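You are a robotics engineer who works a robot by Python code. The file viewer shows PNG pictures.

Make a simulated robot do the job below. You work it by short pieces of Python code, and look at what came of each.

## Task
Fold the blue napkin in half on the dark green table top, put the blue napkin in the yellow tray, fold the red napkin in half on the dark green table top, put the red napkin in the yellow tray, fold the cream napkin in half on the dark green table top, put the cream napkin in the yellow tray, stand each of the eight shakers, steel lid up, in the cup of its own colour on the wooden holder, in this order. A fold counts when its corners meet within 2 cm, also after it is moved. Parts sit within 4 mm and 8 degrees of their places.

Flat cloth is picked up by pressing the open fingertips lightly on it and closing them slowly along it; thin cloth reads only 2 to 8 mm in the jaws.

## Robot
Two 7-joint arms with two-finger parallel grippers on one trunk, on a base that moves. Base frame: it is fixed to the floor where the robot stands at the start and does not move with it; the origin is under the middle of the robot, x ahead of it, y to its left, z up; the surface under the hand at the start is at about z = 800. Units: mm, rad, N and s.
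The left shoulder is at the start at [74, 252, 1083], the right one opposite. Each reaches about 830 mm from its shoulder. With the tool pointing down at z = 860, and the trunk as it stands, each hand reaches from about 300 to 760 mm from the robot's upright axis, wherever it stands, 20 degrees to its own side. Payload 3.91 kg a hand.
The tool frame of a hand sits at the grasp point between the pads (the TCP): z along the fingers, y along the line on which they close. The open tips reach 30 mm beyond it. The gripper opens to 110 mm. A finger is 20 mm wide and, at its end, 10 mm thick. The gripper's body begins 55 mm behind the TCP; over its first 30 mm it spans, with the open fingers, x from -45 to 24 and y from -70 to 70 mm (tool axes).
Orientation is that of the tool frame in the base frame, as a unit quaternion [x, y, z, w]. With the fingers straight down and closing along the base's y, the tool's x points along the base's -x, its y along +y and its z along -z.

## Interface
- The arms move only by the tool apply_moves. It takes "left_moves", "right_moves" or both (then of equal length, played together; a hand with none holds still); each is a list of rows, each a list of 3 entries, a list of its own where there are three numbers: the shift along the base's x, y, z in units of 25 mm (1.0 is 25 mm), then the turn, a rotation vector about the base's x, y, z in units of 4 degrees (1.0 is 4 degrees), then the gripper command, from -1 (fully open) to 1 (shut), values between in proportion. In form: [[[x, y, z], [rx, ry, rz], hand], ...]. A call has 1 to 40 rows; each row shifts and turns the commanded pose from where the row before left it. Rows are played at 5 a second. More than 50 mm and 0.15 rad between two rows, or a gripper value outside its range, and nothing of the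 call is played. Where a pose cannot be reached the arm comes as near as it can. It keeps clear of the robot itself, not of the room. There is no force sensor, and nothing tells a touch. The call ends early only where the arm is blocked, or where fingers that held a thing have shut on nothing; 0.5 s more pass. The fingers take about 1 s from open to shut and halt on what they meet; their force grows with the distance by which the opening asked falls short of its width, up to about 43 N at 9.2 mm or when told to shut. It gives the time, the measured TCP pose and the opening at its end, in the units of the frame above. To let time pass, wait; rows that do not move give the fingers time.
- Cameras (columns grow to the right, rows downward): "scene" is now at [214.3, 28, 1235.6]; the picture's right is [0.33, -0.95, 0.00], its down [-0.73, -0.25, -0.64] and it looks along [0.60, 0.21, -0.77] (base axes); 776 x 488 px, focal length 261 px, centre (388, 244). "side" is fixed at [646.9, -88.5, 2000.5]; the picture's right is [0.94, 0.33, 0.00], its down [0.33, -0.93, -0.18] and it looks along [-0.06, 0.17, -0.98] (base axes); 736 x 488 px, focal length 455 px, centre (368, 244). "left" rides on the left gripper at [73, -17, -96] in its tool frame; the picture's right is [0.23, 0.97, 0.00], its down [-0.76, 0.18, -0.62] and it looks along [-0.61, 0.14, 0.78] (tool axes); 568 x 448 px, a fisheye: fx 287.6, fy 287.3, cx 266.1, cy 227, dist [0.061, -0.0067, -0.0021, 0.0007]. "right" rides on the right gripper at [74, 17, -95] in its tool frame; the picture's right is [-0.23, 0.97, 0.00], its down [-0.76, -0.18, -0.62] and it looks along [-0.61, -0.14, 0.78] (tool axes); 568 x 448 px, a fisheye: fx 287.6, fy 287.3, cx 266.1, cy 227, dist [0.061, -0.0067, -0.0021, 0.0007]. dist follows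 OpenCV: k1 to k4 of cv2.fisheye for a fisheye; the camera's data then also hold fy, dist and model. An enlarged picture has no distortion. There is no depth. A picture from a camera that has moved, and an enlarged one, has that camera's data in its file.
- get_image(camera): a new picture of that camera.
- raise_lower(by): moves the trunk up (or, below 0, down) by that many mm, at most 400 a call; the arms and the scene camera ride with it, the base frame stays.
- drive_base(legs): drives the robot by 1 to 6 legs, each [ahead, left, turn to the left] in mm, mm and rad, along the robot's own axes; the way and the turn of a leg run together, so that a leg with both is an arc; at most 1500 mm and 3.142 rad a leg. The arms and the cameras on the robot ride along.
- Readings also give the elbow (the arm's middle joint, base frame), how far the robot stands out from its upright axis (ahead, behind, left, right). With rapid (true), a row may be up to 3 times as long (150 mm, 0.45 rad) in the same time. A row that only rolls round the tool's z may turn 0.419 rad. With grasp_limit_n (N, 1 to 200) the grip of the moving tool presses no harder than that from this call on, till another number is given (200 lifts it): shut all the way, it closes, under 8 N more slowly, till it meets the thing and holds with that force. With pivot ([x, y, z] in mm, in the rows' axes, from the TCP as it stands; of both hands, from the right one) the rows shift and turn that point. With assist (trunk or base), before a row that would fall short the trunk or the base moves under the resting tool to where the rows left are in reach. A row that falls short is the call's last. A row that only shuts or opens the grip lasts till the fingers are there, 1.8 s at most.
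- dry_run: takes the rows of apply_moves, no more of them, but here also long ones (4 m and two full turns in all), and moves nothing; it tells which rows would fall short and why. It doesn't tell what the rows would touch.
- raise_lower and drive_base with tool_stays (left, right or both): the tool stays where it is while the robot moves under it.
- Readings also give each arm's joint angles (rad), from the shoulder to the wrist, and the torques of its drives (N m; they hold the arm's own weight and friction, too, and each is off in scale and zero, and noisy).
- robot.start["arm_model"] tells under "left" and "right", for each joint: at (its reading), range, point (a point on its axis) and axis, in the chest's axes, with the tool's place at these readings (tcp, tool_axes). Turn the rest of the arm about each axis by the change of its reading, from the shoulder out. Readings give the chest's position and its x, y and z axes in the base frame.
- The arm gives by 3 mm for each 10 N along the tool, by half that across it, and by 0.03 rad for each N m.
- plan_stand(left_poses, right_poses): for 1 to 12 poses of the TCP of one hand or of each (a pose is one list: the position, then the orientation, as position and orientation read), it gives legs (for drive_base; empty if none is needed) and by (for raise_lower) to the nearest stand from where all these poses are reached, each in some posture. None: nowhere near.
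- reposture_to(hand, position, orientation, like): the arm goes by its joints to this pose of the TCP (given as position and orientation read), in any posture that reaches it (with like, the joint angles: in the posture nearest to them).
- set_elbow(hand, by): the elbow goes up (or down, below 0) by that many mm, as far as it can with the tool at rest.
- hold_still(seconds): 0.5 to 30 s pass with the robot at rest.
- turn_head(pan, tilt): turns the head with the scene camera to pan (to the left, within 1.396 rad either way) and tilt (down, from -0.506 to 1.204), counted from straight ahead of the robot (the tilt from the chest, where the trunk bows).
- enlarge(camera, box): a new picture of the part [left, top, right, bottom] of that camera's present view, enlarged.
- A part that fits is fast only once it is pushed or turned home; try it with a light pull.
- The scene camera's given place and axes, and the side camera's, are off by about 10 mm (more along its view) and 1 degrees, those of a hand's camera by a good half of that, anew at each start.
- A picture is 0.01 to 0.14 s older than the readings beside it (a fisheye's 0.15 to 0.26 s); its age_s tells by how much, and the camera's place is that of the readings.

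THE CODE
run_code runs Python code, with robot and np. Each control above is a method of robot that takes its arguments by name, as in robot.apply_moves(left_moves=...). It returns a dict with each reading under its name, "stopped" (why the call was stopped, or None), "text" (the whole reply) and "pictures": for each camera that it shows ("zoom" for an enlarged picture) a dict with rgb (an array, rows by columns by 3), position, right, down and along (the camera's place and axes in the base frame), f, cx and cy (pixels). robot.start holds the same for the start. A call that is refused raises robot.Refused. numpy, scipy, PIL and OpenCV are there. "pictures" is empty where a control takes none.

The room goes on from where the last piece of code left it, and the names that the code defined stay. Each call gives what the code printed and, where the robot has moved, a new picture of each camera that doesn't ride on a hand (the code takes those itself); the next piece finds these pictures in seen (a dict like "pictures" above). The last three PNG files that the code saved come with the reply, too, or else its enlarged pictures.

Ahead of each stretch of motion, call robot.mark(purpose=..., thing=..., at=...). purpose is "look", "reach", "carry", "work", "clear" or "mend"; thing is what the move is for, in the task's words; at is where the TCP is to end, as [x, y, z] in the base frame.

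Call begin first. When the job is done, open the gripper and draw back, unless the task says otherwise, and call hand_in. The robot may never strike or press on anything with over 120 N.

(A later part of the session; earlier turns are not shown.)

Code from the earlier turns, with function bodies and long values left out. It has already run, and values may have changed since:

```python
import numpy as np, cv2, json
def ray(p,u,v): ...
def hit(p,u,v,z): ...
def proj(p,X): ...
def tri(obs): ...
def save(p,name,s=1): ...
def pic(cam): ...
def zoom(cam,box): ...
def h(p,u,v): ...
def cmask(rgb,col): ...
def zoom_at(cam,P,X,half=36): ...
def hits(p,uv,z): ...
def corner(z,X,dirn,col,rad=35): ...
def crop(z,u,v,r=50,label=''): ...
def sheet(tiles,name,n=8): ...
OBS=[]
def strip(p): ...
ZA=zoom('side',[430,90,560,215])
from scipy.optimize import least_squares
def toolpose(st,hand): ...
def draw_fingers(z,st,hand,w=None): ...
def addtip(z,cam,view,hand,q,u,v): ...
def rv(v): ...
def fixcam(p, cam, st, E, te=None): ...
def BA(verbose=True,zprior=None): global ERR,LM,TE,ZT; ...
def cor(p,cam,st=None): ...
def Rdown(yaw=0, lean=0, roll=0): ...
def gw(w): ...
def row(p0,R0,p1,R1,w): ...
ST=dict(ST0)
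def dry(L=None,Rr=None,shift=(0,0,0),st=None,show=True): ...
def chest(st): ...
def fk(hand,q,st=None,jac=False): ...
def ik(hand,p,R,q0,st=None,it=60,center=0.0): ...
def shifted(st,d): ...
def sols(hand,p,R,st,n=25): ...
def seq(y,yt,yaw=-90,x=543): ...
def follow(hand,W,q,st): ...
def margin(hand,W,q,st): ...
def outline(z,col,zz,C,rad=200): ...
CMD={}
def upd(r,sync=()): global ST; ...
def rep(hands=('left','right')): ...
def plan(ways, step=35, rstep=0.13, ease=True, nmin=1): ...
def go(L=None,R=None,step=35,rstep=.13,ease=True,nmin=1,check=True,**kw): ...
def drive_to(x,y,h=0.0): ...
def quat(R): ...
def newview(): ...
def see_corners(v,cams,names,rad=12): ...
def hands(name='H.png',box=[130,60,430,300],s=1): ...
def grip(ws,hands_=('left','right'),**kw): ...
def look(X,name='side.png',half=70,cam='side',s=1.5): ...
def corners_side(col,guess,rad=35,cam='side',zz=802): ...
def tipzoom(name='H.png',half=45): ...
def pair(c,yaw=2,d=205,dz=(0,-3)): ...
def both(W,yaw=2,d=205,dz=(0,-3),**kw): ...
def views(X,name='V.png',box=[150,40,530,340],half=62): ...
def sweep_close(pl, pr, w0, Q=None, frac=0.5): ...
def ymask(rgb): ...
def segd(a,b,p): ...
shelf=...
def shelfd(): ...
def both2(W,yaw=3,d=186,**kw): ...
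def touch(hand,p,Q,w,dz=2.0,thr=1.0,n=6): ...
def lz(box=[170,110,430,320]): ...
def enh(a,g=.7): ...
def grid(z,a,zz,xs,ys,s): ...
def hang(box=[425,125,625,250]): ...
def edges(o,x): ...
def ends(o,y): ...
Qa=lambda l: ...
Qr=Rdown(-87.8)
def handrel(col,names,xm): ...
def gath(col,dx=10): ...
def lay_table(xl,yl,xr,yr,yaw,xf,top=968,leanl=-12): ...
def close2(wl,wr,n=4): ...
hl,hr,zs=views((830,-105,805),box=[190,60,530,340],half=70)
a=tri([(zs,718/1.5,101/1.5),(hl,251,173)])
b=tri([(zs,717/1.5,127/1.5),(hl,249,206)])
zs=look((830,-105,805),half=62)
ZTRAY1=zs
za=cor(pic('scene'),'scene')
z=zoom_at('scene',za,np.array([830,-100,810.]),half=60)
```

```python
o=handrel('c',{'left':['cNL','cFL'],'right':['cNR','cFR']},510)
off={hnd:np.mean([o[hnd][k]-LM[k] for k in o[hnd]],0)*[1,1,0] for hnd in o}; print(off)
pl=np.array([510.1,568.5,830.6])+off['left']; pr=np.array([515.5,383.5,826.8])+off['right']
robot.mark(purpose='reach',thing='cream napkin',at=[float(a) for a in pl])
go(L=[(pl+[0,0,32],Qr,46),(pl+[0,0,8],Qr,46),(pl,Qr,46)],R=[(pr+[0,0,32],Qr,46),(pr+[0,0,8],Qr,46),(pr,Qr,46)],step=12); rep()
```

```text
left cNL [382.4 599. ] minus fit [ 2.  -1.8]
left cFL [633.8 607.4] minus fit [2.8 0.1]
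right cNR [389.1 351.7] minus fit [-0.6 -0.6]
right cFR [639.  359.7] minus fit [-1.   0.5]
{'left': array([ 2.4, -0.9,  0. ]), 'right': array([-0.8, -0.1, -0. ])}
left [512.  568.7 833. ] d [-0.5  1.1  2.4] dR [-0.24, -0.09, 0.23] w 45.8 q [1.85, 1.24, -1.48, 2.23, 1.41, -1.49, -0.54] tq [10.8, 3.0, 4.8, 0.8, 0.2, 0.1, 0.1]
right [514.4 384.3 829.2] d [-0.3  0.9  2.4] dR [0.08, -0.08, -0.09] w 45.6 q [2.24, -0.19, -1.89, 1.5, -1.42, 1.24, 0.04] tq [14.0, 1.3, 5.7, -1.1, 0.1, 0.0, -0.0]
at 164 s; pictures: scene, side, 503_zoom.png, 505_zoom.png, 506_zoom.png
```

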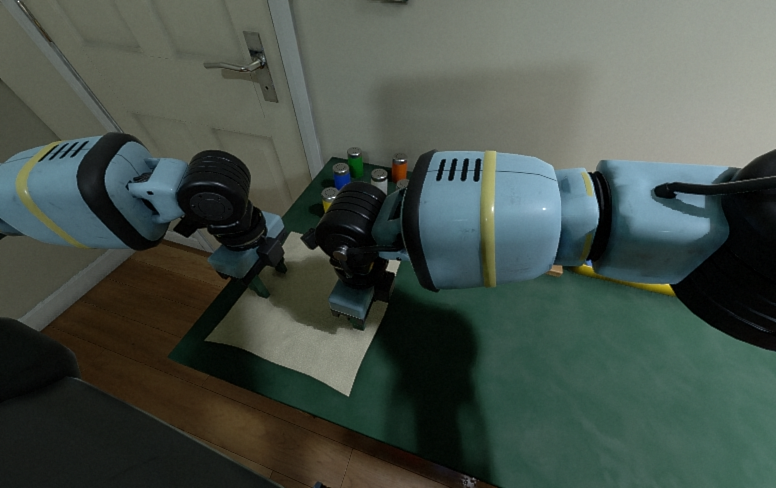

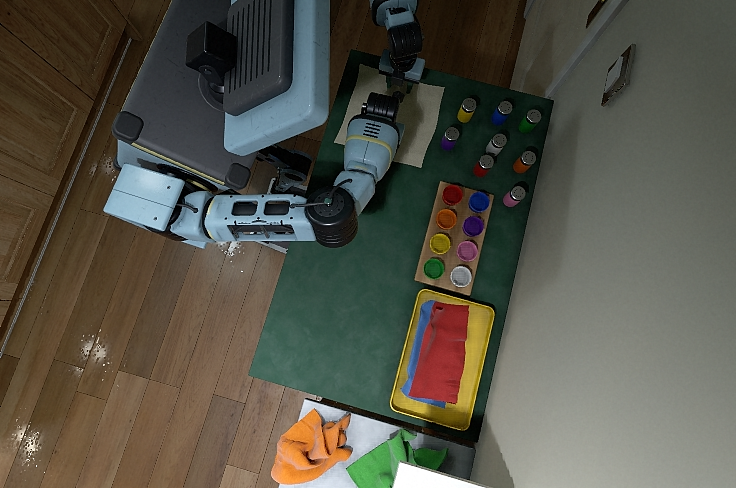

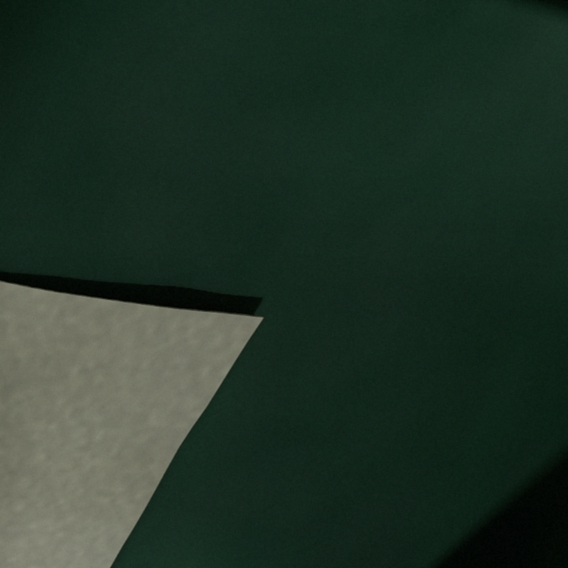

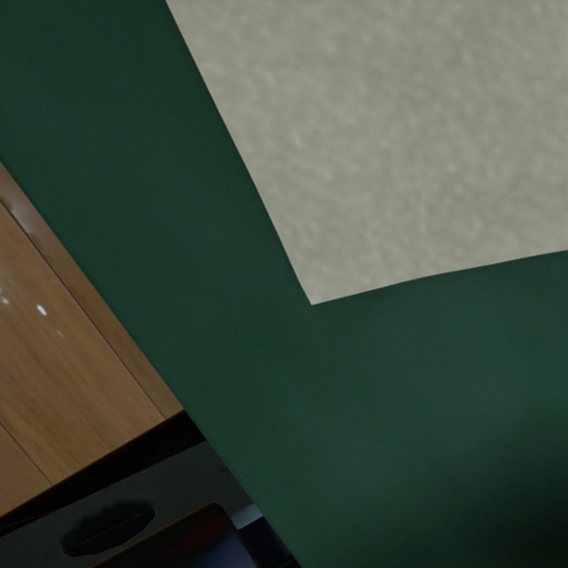

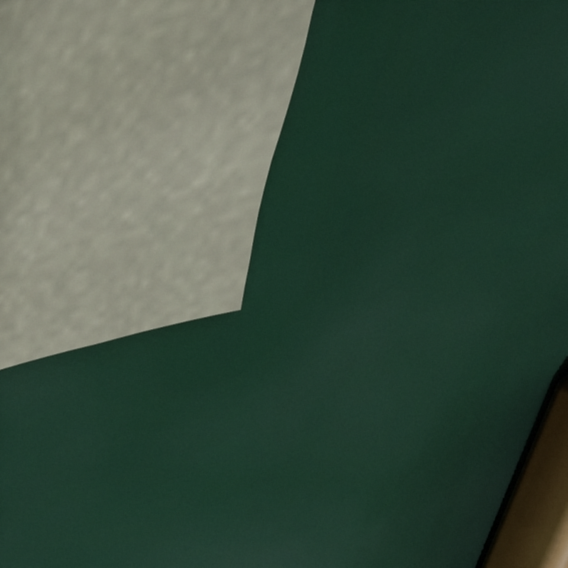

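```python
robot.mark(purpose='work',thing='cream napkin',at=[512,568,831])
g0=gath('c',0)
grip([41,36,31,26,21,16,12,0]); rep()
g2=gath('c',20); print({k:g2[k][:2]-g0[k][:2] for k in g2 if k in g0})
tipzoom('H1.png',half=70)
```

```text
left [512.2 567.5 832.7] d [-0.3 -0.1  2.1] dR [-0.24, -0.09, -0.09] w 2.2 q [1.84, 1.24, -1.48, 2.23, 1.41, -1.49, -0.55] tq [10.8, 4.5, 4.7, 0.4, -0.4, -0.2, 0.1]
right [513.9 385.  829.3] d [-0.8  1.6  2.5] dR [0.41, -0.24, 0.23] w 1.9 q [2.24, -0.19, -1.89, 1.5, -1.42, 1.23, 0.04] tq [14.4, 2.2, 4.7, -1.0, 0.2, 0.5, -0.1]
{'cNL': array([15.9,  0.1]), 'cFL': array([-18.1,  -0.9]), 'cNR': array([18.8,  1.1]), 'cFR': array([-16.5,  -0.1])}
at 176 s; pictures: scene, side, H1.png
```

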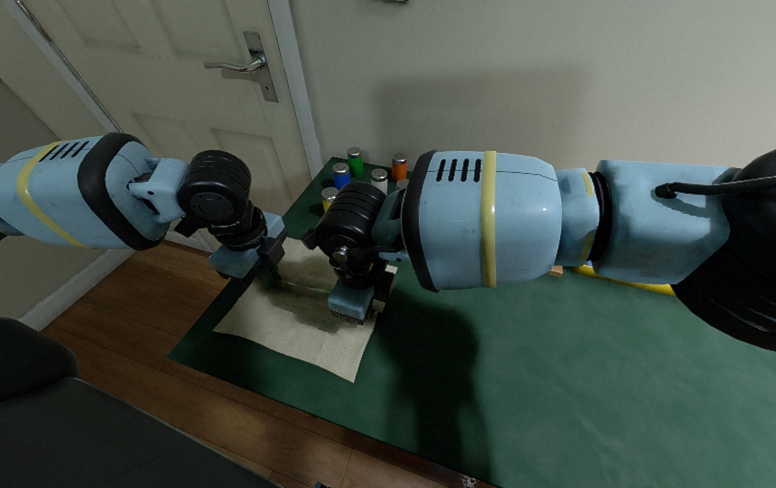

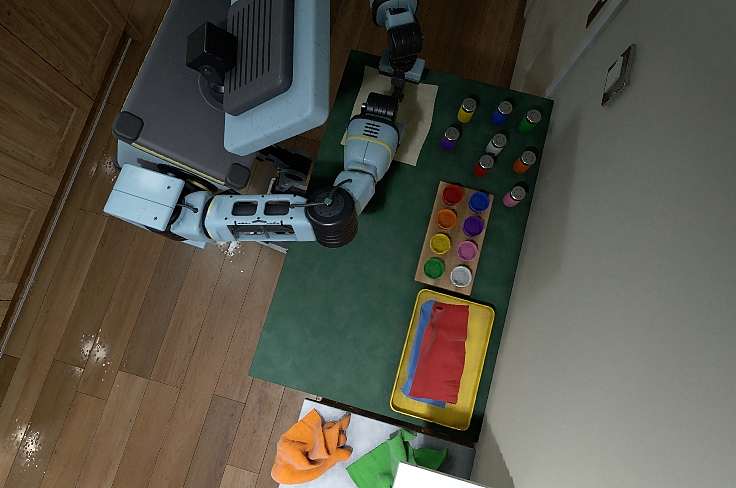

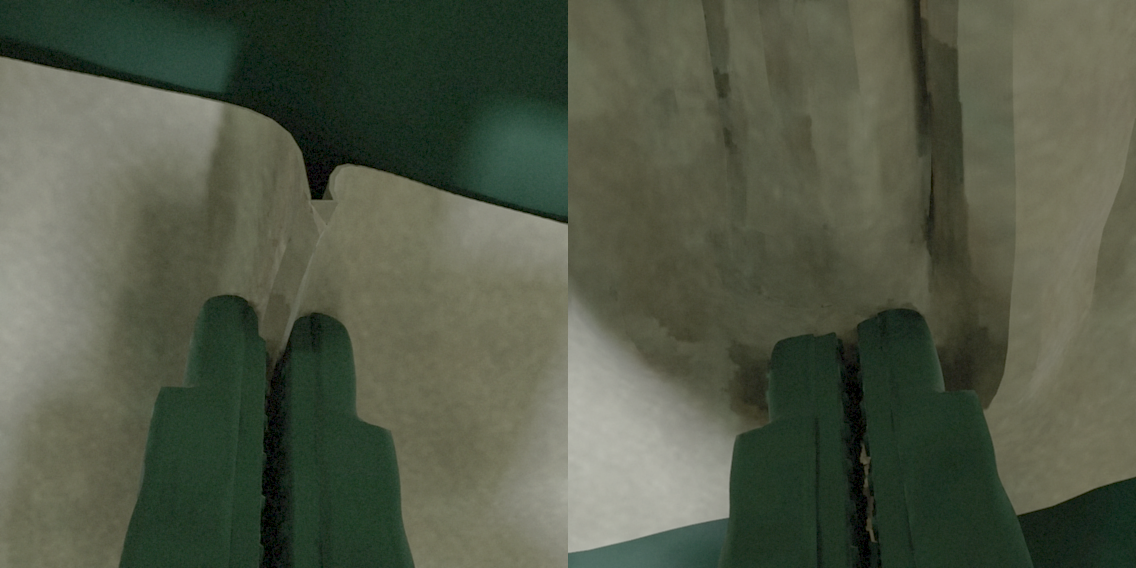

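```python
robot.mark(purpose='work',thing='cream napkin',at=[483,567,837])
def lay_rows(xl,yl,xr,yr,yaw,xf,top=966):
    Q=lambda l:Rdown(-90+yaw,l); dx=xr-xl
    prof=[(xl+2,858,0),(xl+42,928,8),(xf+126,top,18),(xf+118,top-22,18),(xf+63,888,9),(xf,837,0)]
    return [((x,yl,z),Q(l),0) for x,z,l in prof],[((x+dx,yr,z-3.5),Q(l),0) for x,z,l in prof]
Lw,Rw=lay_rows(512,567,516,384.5,2.2,483)
go(L=Lw[:3],R=Rw[:3],step=16); rep(); Lc,Rc,zsc=hang([230,150,480,330])
```

```text
left [609.6 567.2 966.7] d [0.6 0.2 0.7] dR [-0.28, 0.09, -0.19] w 2.2 q [2.09, 1.15, -1.34, 2.09, 1.42, -1.57, -0.61] tq [14.4, 1.9, 6.8, -0.4, -0.3, -0.0, 0.1]
right [613.3 385.6 963.3] d [0.3 1.1 0.8] dR [0.15, 0.11, 0.2] w 1.9 q [2.44, -0.17, -1.76, 1.36, -1.52, 1.38, -0.09] tq [16.9, 4.1, 5.8, -2.6, -0.4, 0.4, -0.0]
at 180 s; pictures: scene, side, H.png, c.png
```

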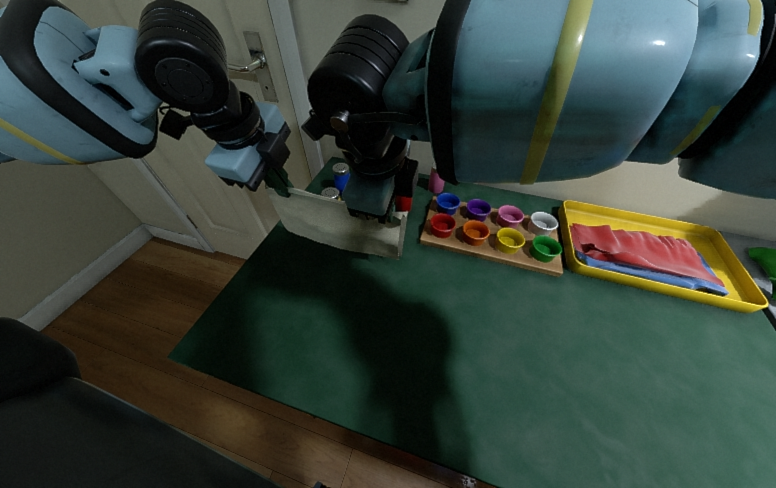

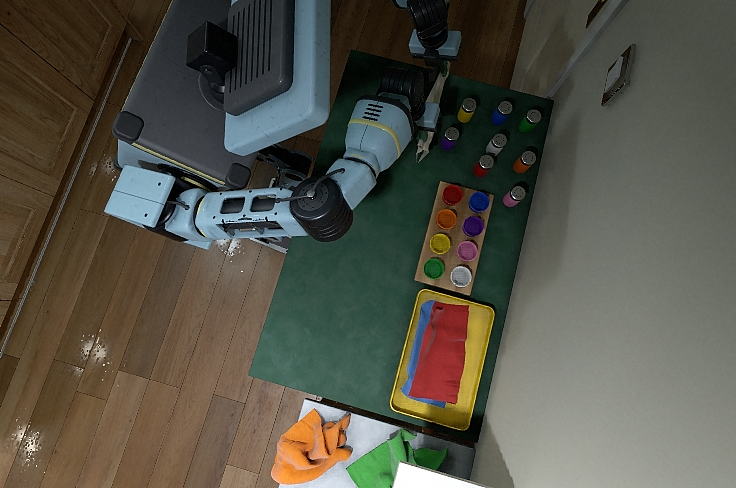

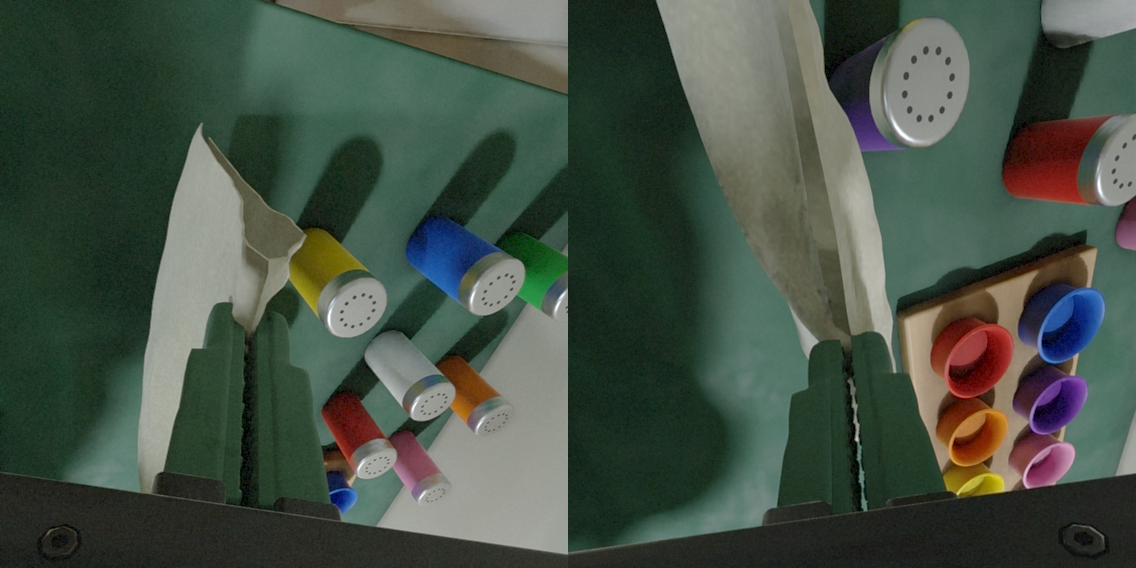

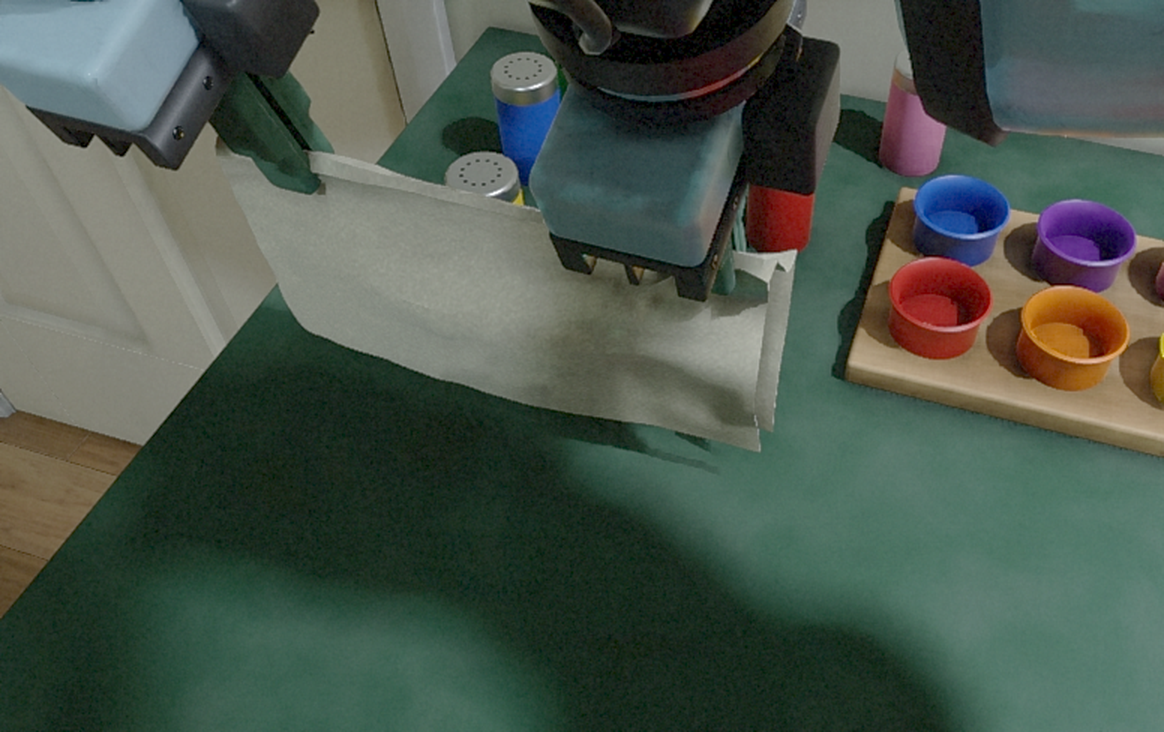

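```python
def topview(z,C,half=22,res=.1):
    n=int(2*half/res); a=(np.arange(n)+.5)*res-half
    X=np.stack(np.broadcast_arrays(C[0]-a[:,None],C[1]-a[None,:],C[2]),-1).reshape(-1,3)
    uv=(proj(z,X)-.5).reshape(n,n,2).astype(np.float32)
    return cv2.remap(z['rgb'],uv[...,0],uv[...,1],cv2.INTER_LINEAR),X.reshape(n,n,3)
def find_lid(cam,C,P=None,half=24):
    P=P or cor(pic(cam),cam,ST); dist=np.linalg.norm(C-P['position'])
    if (C-P['position'])@P['along']<20: return None
    z=zoom_at(cam,P,C,half=max(20,min(110,P['f']*30/dist)))
    if z is None: return None
    zc=cor(z,cam,ST); tv,X=topview(zc,C,half,.15)
    g=cv2.cvtColor(tv,cv2.COLOR_RGB2GRAY).astype(np.float32)+8
    r=(cv2.GaussianBlur(g,(0,0),12)-cv2.GaussianBlur(g,(0,0),3))/cv2.GaussianBlur(g,(0,0),12)
    pk=(r==cv2.dilate(r,np.ones((17,17))))&(r>.06); pts=X[pk][:,:2]
    if len(pts)<7: return None
    best=None
    for dx in np.arange(-10,10.1,.5):
        for dy in np.arange(-10,10.1,.5):
            d=np.abs(np.linalg.norm(pts-C[:2]-[dx,dy],axis=1)-RH); sc_=np.clip(1-d/1.0,0,1).sum()
            if best is None or sc_>best[0]: best=(sc_,C[:2]+[dx,dy])
    c=best[1]
    for it in range(3):
        q=pts[np.abs(np.linalg.norm(pts-c,axis=1)-RH)<1.0]
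        if len(q)<7: return None
        s=least_squares(lambda x:np.linalg.norm(q-x[:2],axis=1)-x[2],[*c,RH]); c=s.x[:2]
    u,v=proj(zc,[*c,C[2]])[0]
    return dict(c=np.r_[c,C[2]],r=s.x[2],n=len(q),rms=np.sqrt((s.fun**2).mean()),p=strip(z),u=u,v=v,tv=tv)
zc=cor(ZA,'side'); RH=np.linalg.norm(hit(zc,405/1.6,89/1.6,871)-hit(zc,455/1.6,89/1.6,871))/2; print('RH',RH,'lid dia',np.linalg.norm(hit(zc,387/1.6,92/1.6,869)-hit(zc,474/1.6,92/1.6,869)))
COLS=['yellow','blue','green','purple','white','red','orange','pink']
def see_lids(cams,cols=COLS,add=True):
    v=newview() if add else None; out={}
    for cam in cams:
        P=cor(pic(cam),cam,ST)
        for k in cols:
            f=find_lid(cam,LM['lid_'+k],P)
            if f is None or f['n']<9 or f['rms']>.3: continue
            print(cam,k,(f['c']-LM['lid_'+k])[:2],'r %.2f n %d rms %.2f'%(f['r'],f['n'],f['rms'])); out[cam,k]=f
            if add: OBS.append(dict(name='lid_'+k,cam=cam,view=v,p=f['p'],u=f['u'],v=f['v'],s=.4))
    return out
o=see_lids(['left','right','scene'])
go(L=Lw[3:],R=Rw[3:],step=13)
robot.mark(purpose='clear',thing='cream napkin',at=[485,567,872])
grip([20])
go(L=[((485,567,874),Qr,28)],R=[((489,384.5,870.5),Qr,28)],step=12); rep()
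hl,hr,zs=views((540,476,802),box=[190,60,530,340],half=62)
```

```text
RH 10.568346808286627 lid dia 36.836104503552185
left yellow [5. 0.] r 10.12 n 12 rms 0.05
left blue [6.6 1. ] r 10.14 n 12 rms 0.06
left green [8.6 1.1] r 10.19 n 12 rms 0.08
left white [ 8.3 -1.7] r 10.21 n 12 rms 0.04
left red [ 9.4 -3.4] r 10.27 n 12 rms 0.08
right purple [-1.9  1.3] r 9.75 n 12 rms 0.05
right red [-3.3  2.3] r 9.77 n 12 rms 0.06
right pink [-4.6  3.2] r 9.76 n 12 rms 0.04
scene yellow [0.7 1.2] r 9.96 n 12 rms 0.04
scene blue [0.7 1.6] r 9.92 n 12 rms 0.06
left [485.  568.2 874.1] d [0.  1.2 0.1] dR [-0.08, -0.08, 0.07] w 26.4 q [1.92, 1.31, -1.44, 2.34, 1.5, -1.57, -0.5] tq [11.2, 3.7, 5.6, 0.6, 0.2, 0.1, 0.1]
right [488.2 385.4 871. ] d [-0.8  0.9  0.5] dR [0.01, -0.32, 0.07] w 29.0 q [2.26, -0.17, -1.77, 1.6, -1.44, 1.35, 0.13] tq [15.3, 1.8, 7.0, -1.4, 0.0, 0.0, -0.0]
at 187 s; pictures: scene, side, H.png, side.png
```

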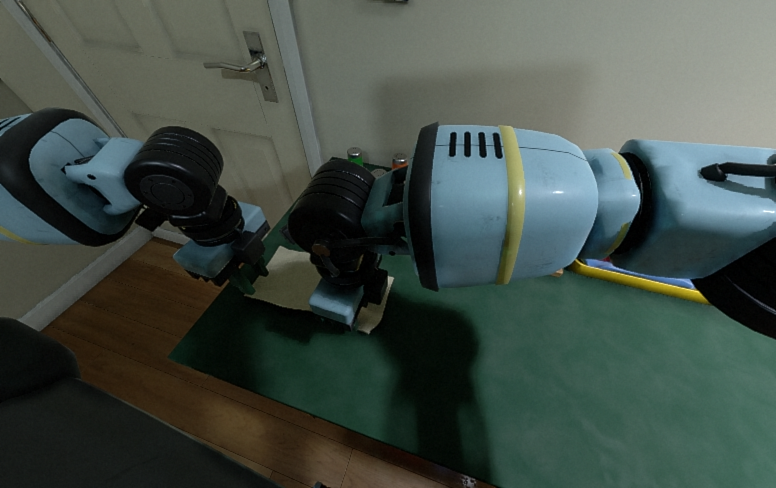

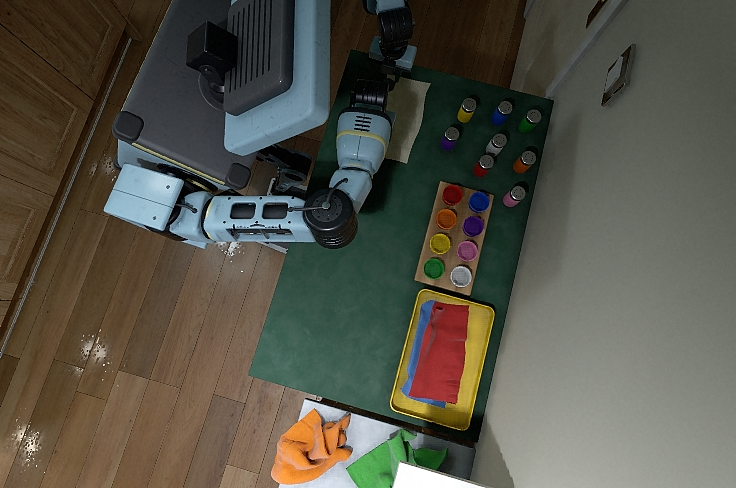

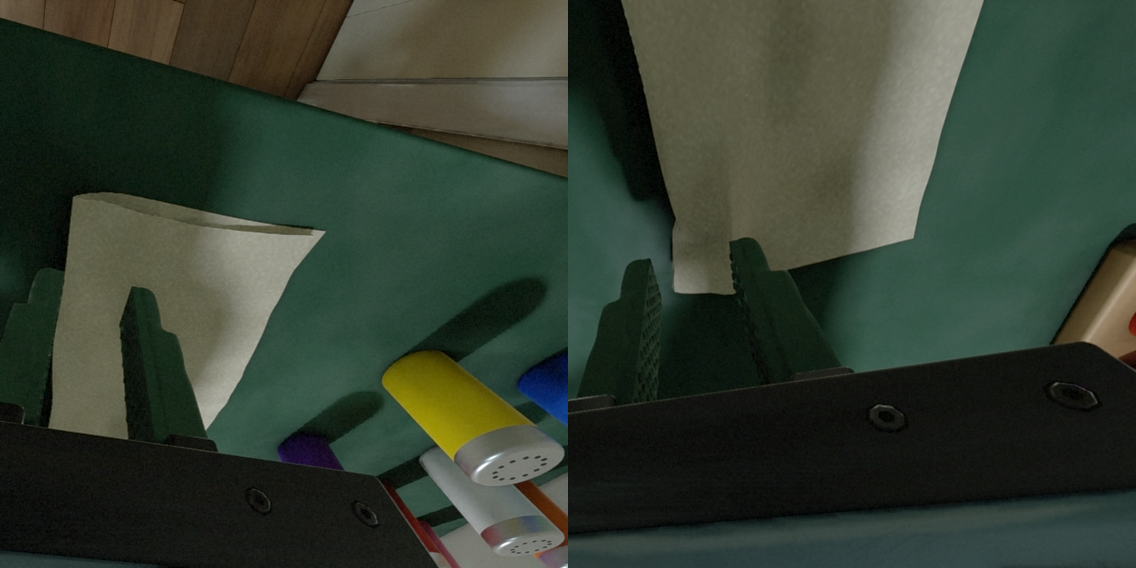

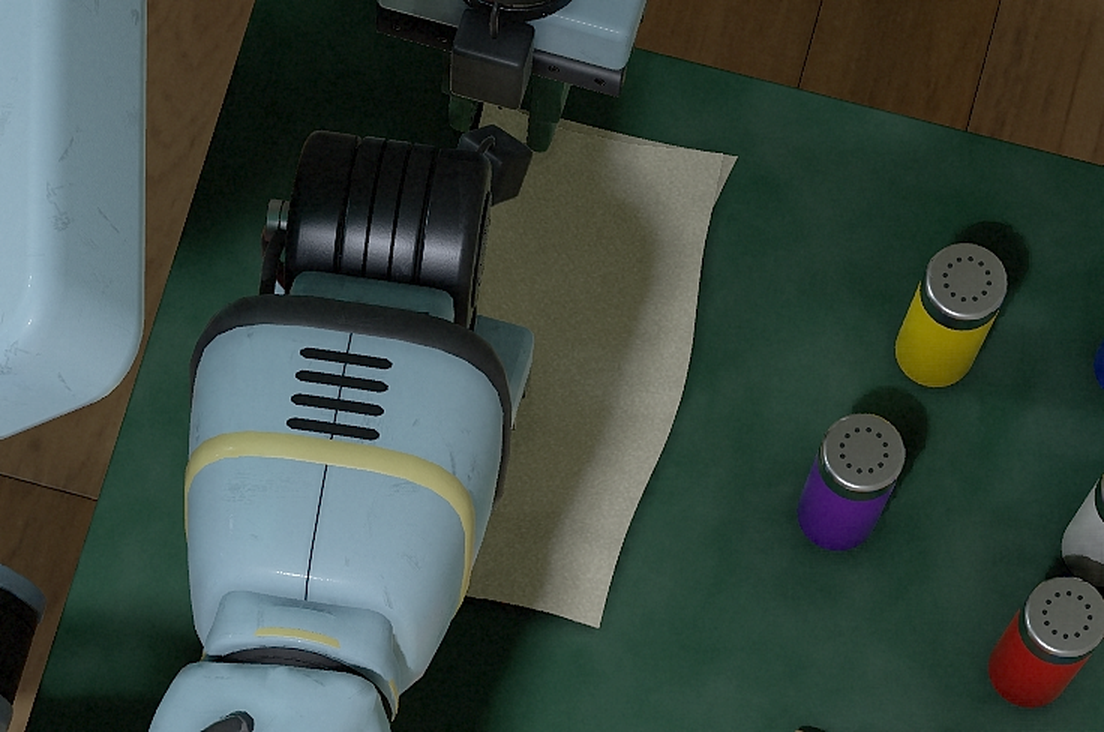

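```python
print('left corners',hit(hl,311,235,806),hit(hl,326,231,803),'crease',[hit(hl,u,v,808) for u,v in((72,196),(66,260),(58,330))])
print('right corner',hit(hr,914-568,238,803),'crease',[hit(hr,u-568,v,805) for u,v in((673,292),(673,230),(665,180),(650,110))])
xl=hit(hl,66,260,808)[0]; xr=hit(hr,673-568,230,805)[0]
pl=np.array([xl+3,567,836.5]); pr=np.array([xr+3,384.5,832.8]); print(pl,pr)
robot.mark(purpose='reach',thing='cream napkin',at=[float(a) for a in pl])
go(L=[(pl+[0,0,18],Qr,28),(pl,Qr,28)],R=[(pr+[0,0,18],Qr,28),(pr,Qr,28)],step=10)
close2(28,28); rep(); tipzoom('H.png',half=70); zs=look((540,476,802),half=62)
```

```text
left corners [582.2 607.2 806. ] [590.2 610.3 803. ] crease [array([466.8, 594.5, 808. ]), array([470.6, 564. , 808. ]), array([475.1, 520.3, 808. ])]
right corner [596.  362.6 803. ] crease [array([475.1, 355.1, 805. ]), array([481.1, 388.8, 805. ]), array([481.5, 411.2, 805. ]), array([480.6, 436.9, 805. ])]
[473.6 567.  836.5] [484.1 384.5 832.8]
left [476.2 567.2 840.6] d [2.6 0.2 4.1] dR [0.02, -0.81, 0.23] w 1.7 q [1.84, 1.32, -1.47, 2.37, 1.4, -1.5, -0.48] tq [7.1, 5.1, 2.2, 2.4, 1.2, -0.6, 0.1]
right [483.7 385.1 832.7] d [-0.4  0.6 -0.1] dR [0.01, -0.32, 0.07] w 1.9 q [2.22, -0.19, -1.84, 1.6, -1.48, 1.28, 0.15] tq [15.6, 2.0, 7.0, -1.1, 0.1, 0.2, -0.1]
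at 190 s; pictures: scene, side, H.png, side.png
```

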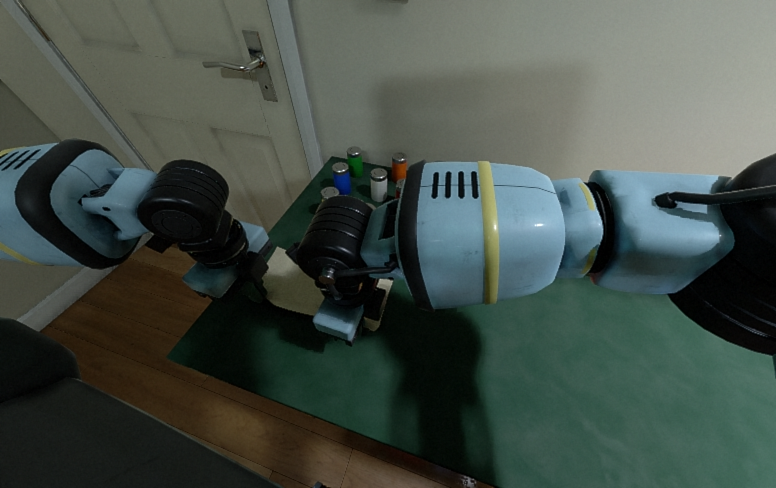

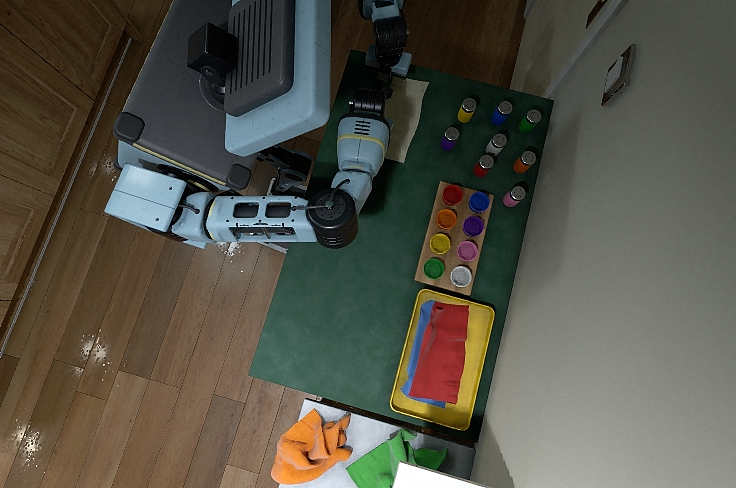

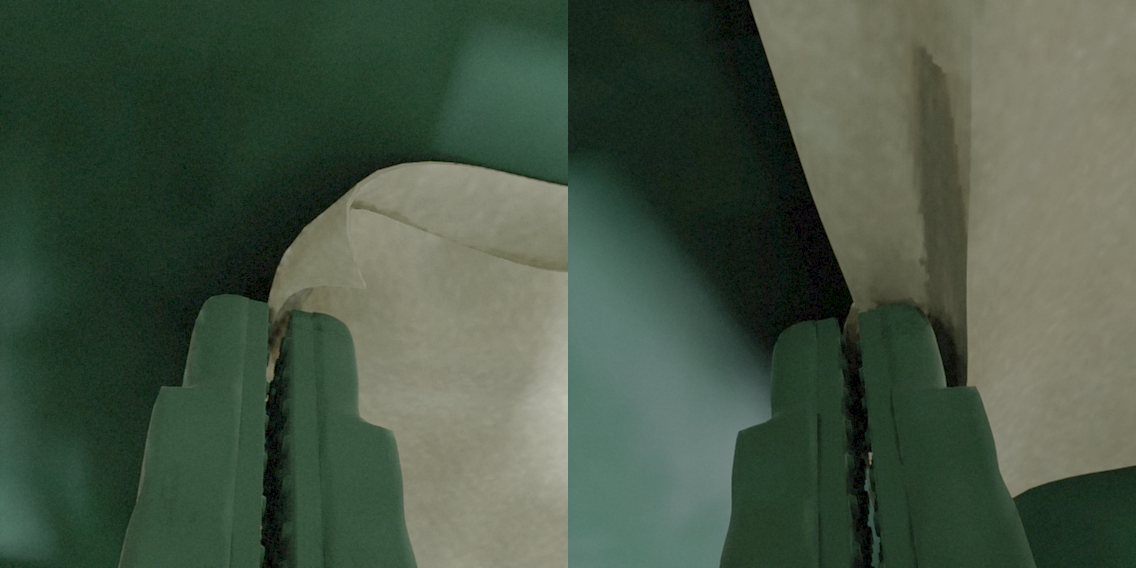

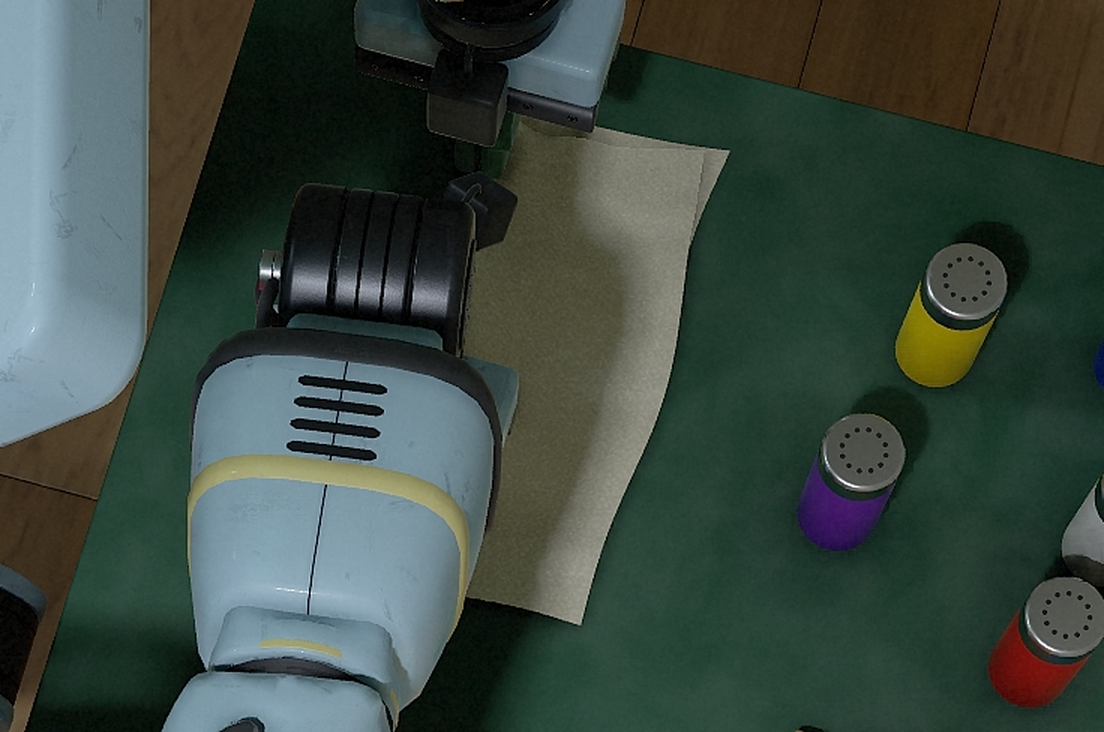

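```python
robot.mark(purpose='carry',thing='cream napkin',at=[808,-17,868])
both2([((482,476),864,860,0,0),((530,474),940,936,9,0),((570,470),996,992,18,0)],yaw=2.6,d=182.5,step=20); rep()
for bx,by in((151,-43),(160,-30),(170,-20),(175,-40)):
    sb=shifted(ST,(bx-ST['robot x, y, heading'][0],by-ST['robot x, y, heading'][1],0)); q=np.array([2.45,0.38,-1.95,1.3,-1.65,1.06,-.62]); ql=np.array([2.2,.15,-1.55,1.1,1.2,-1.3,-.5]); out=[]
    for c,lean in(((893,-104,985),34),((897,-105,945),35),((853,-107,905),25),((805,-108,868),10)):
        a,b=pair(c,3,182.5,(0,-4)); q,e,p=ik('right',b,Rdown(-87,lean),q,sb); ql,el,_=ik('left',a,Rdown(-87,lean),ql,sb)
        out.append((round(min(segd(p[3],p[5],s) for s in shelf)),round(float(ql[3]),2),round(el)))
    print(bx,by,out)
```

```text
left [565.7 561.5 996.3] d [-0.2  0.3  0.3] dR [-0.06, -0.07, -0.15] w 1.7 q [2.11, 1.2, -1.25, 2.22, 1.5, -1.66, -0.53] tq [12.9, 1.5, 6.3, -0.7, -0.2, 0.1, 0.1]
right [574.1 379.2 992.2] d [-0.   0.4  0.2] dR [0.14, 0.19, 0.13] w 1.9 q [2.49, -0.13, -1.69, 1.5, -1.49, 1.44, 0.0] tq [16.4, 4.7, 6.3, -2.6, -0.4, 0.2, 0.0]
151 -43 [(74, 0.91, 0), (70, 0.91, 0), (72, 1.03, 0), (75, 1.02, 0)]
160 -30 [(73, 0.93, 0), (68, 0.94, 0), (71, 1.05, 0), (74, 1.05, 0)]
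170 -20 [(72, 0.98, 0), (66, 0.98, 0), (70, 1.08, 0), (72, 1.08, 0)]
175 -40 [(69, 1.07, 0), (63, 1.08, 0), (67, 1.17, 0), (69, 1.17, 0)]
at 193 s; pictures: scene, side
```

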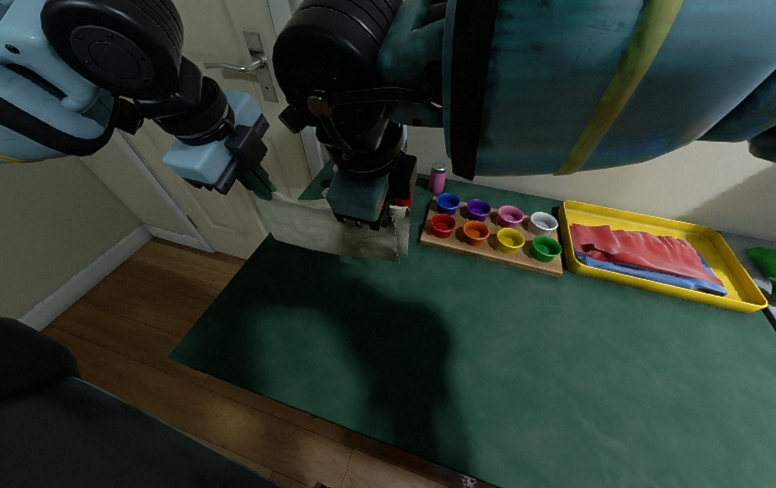

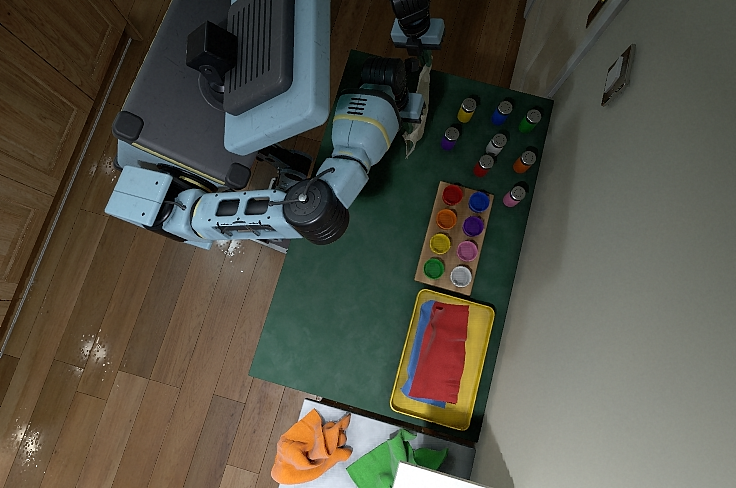

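```python
drive_to(140,-48)
c=(CMD['left'][0]+CMD['right'][0])/2; print(c,ST['left_gripper_width'],ST['right_gripper_width'])
both2([((680,75),1004,1000,22,0),((790,-60),1004,1000,29,0),((884,-99),984,980,33,0)],yaw=3,d=182.5,step=24); rep(); shelfd()
Lc,Rc,zsc=hang(); zs=look((860,-105,880),half=70)
```

```text
base [141.0, -48.5, 0.002] [198.0, -51.2, 1094.5]
[597.6 168.7 994.2] 1.7 1.9
left [879.3  -8.6 984.4] d [ 0.1 -0.7  0.4] dR [-0.13, -0.03, 0.0] w 1.7 q [2.13, 0.08, -1.39, 0.91, 1.05, -1.34, -0.67] tq [24.1, 2.2, 4.7, 1.1, -0.5, 0.3, 0.1]
right [ 888.1 -190.4  979.5] d [-0.7 -0.3 -0.5] dR [0.26, 0.06, 0.12] w 1.9 q [2.32, 0.3, -1.8, 1.05, -1.73, 1.11, -0.79] tq [23.1, 1.8, 5.5, -2.4, -0.5, -0.3, 0.0]
elbow [ 535.7 -373.6 1145.4] shelf dist 78.67171298164504
at 204 s; pictures: scene, side, H.png, c.png, side.png
```

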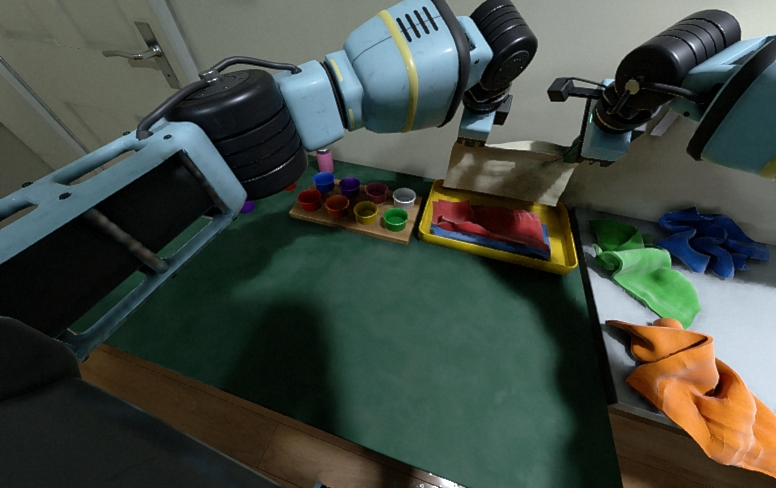

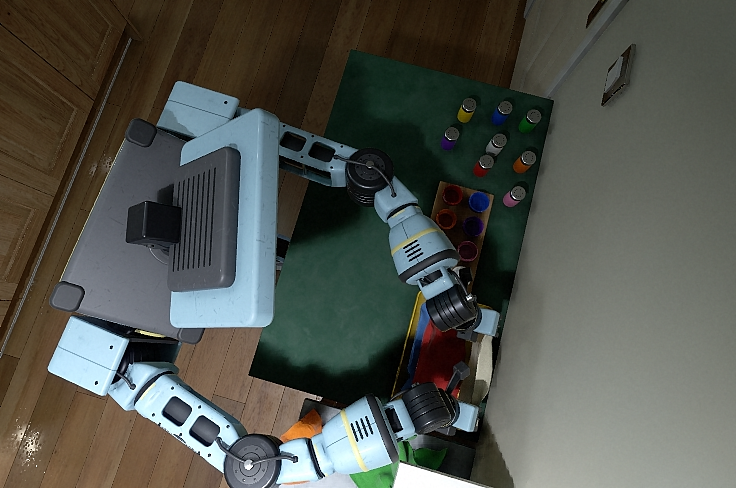

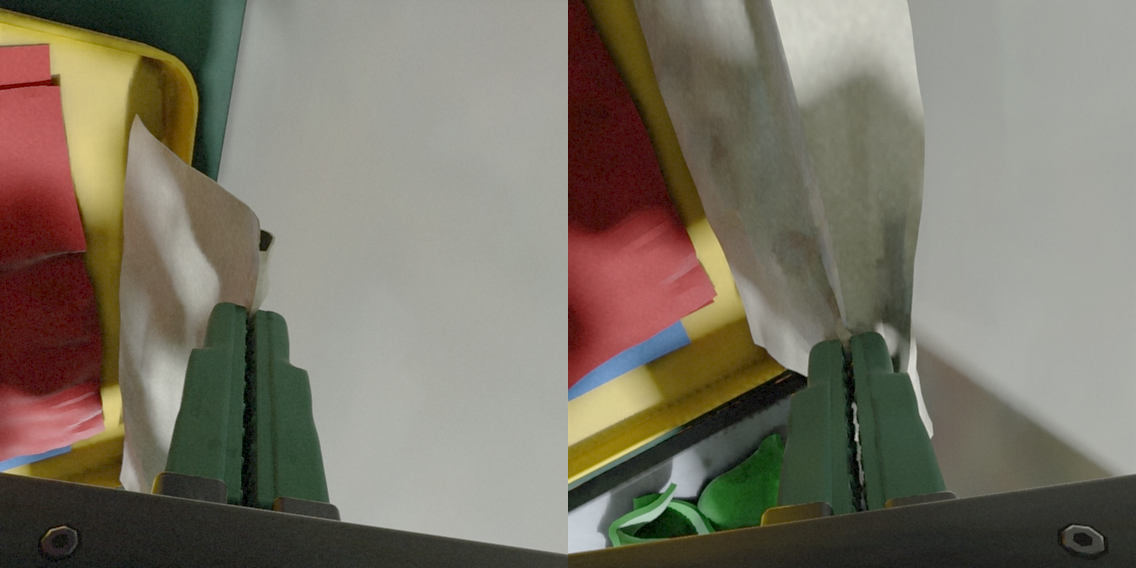

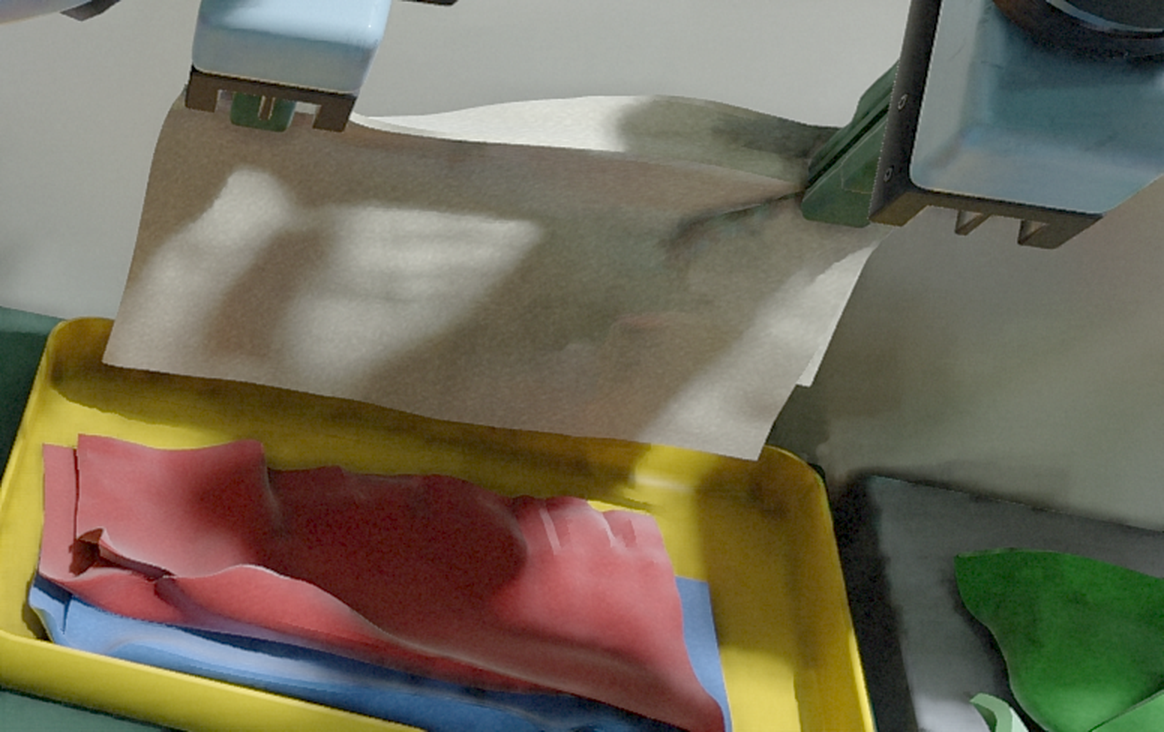

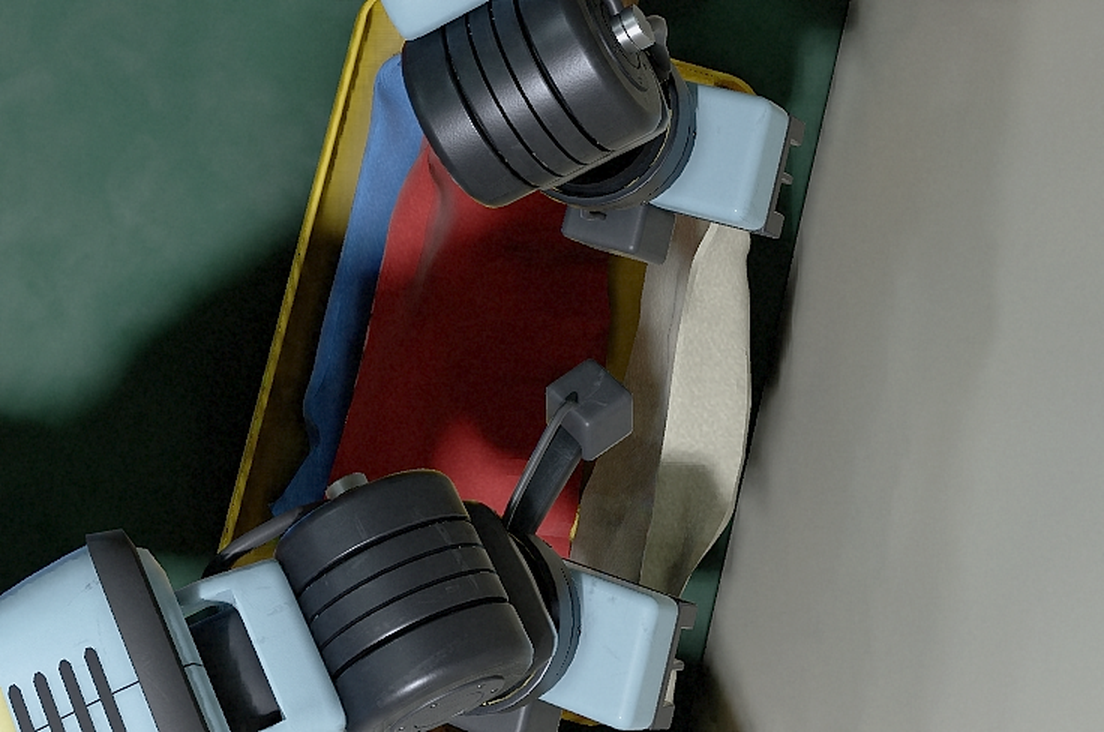

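```python
print('near L',tri([(Lc,136,115),(zsc,103/1.5,363/1.5)]),'near R',tri([(Rc,757-568,344),(zsc,757/1.5,461/1.5)]))
print('far R?',tri([(Rc,932-568,437),(zsc,811/1.5,386/1.5)]))
o,d=ray(zsc,811/1.5,386/1.5)
for x in(900,915,930,945): print('far R if',o+d*(x-o[0])/d[0])
print('far mid',hit(zs,750/1.5,400/1.5,860),hit(zs,750/1.5,400/1.5,940))
for hnd in('left','right'):
    t,R=toolpose(ST,hnd); print(hnd,'tip',t+R@[0,0,30])
print('red L',tri([(Lc,49,44),(zsc,43/1.5,445/1.5),(ZTRAY1,741/1.5,68/1.5)]),tri([(Lc,59,86),(zsc,78/1.5,434/1.5),(ZTRAY1,739/1.5,97/1.5)]))
print('red roll',tri([(zsc,240/1.5,566/1.5),(ZTRAY1,528/1.5,240/1.5)]),tri([(zsc,100/1.5,530/1.5),(ZTRAY1,578/1.5,94/1.5)]),'arch',tri([(zsc,260/1.5,441/1.5),(ZTRAY1,725/1.5,266/1.5)]))
```

```text
near L (array([904.1,  26. , 827.4]), [2.6, 2.6]) near R (array([ 912. , -220.7,  844.8]), [0.1, 0.1])
far R? (array([ 940.4, -243.6,  906. ]), [40.4, 40.4])
far R if [ 900.  -217.4  888.5]
far R if [ 915. -223.  879.]
far R if [ 930.  -228.5  869.5]
far R if [ 945.  -234.1  860.1]
far mid [953.5 -89.8 860. ] [931.4 -90.1 940. ]
left tip [895.7  -8.7 959.2]
right tip [ 904.4 -190.3  954.3]
red L (array([871. ,  41.5, 804.1]), [3.0, 1.4, 1.7]) (array([872.3,  28.3, 813.5]), [3.3, 1.5, 1.9])
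red roll (array([801.2, -51.9, 827.4]), [6.2, 6.2]) (array([802.8,   7.2, 826.9]), [0.1, 0.1]) arch (array([883.8, -41.7, 821.5]), [0.3, 0.3])
at 204 s; pictures: none, as the robot has not moved
```

```python
both2([((872,-100),964,954,33,0),((836,-102),915,908,24,0),((796,-103),867,860,6,0)],yaw=3,d=182.5,step=12); rep(); shelfd()
hl,hr,zs=views((830,-105,805),box=[190,60,530,340],half=70)
```

```text
left [790.8 -12.5 867. ] d [-0.4 -0.6  0. ] dR [0.07, -0.08, 0.25] w 1.7 q [1.97, 0.08, -1.38, 0.95, 1.27, -1.57, -0.67] tq [23.0, 1.0, 4.9, 1.6, -0.0, -0.0, 0.0]
right [ 800.4 -194.7  860.2] d [-0.4 -0.6  0.2] dR [0.15, -0.32, 0.25] w 1.9 q [2.17, 0.32, -1.82, 1.1, -1.49, 1.31, -0.85] tq [22.7, 1.4, 6.2, -1.7, -0.1, 0.1, -0.1]
elbow [ 539.  -382.4 1097.9] shelf dist 80.40989320108935
at 208 s; pictures: scene, side, H.png, side.png
```

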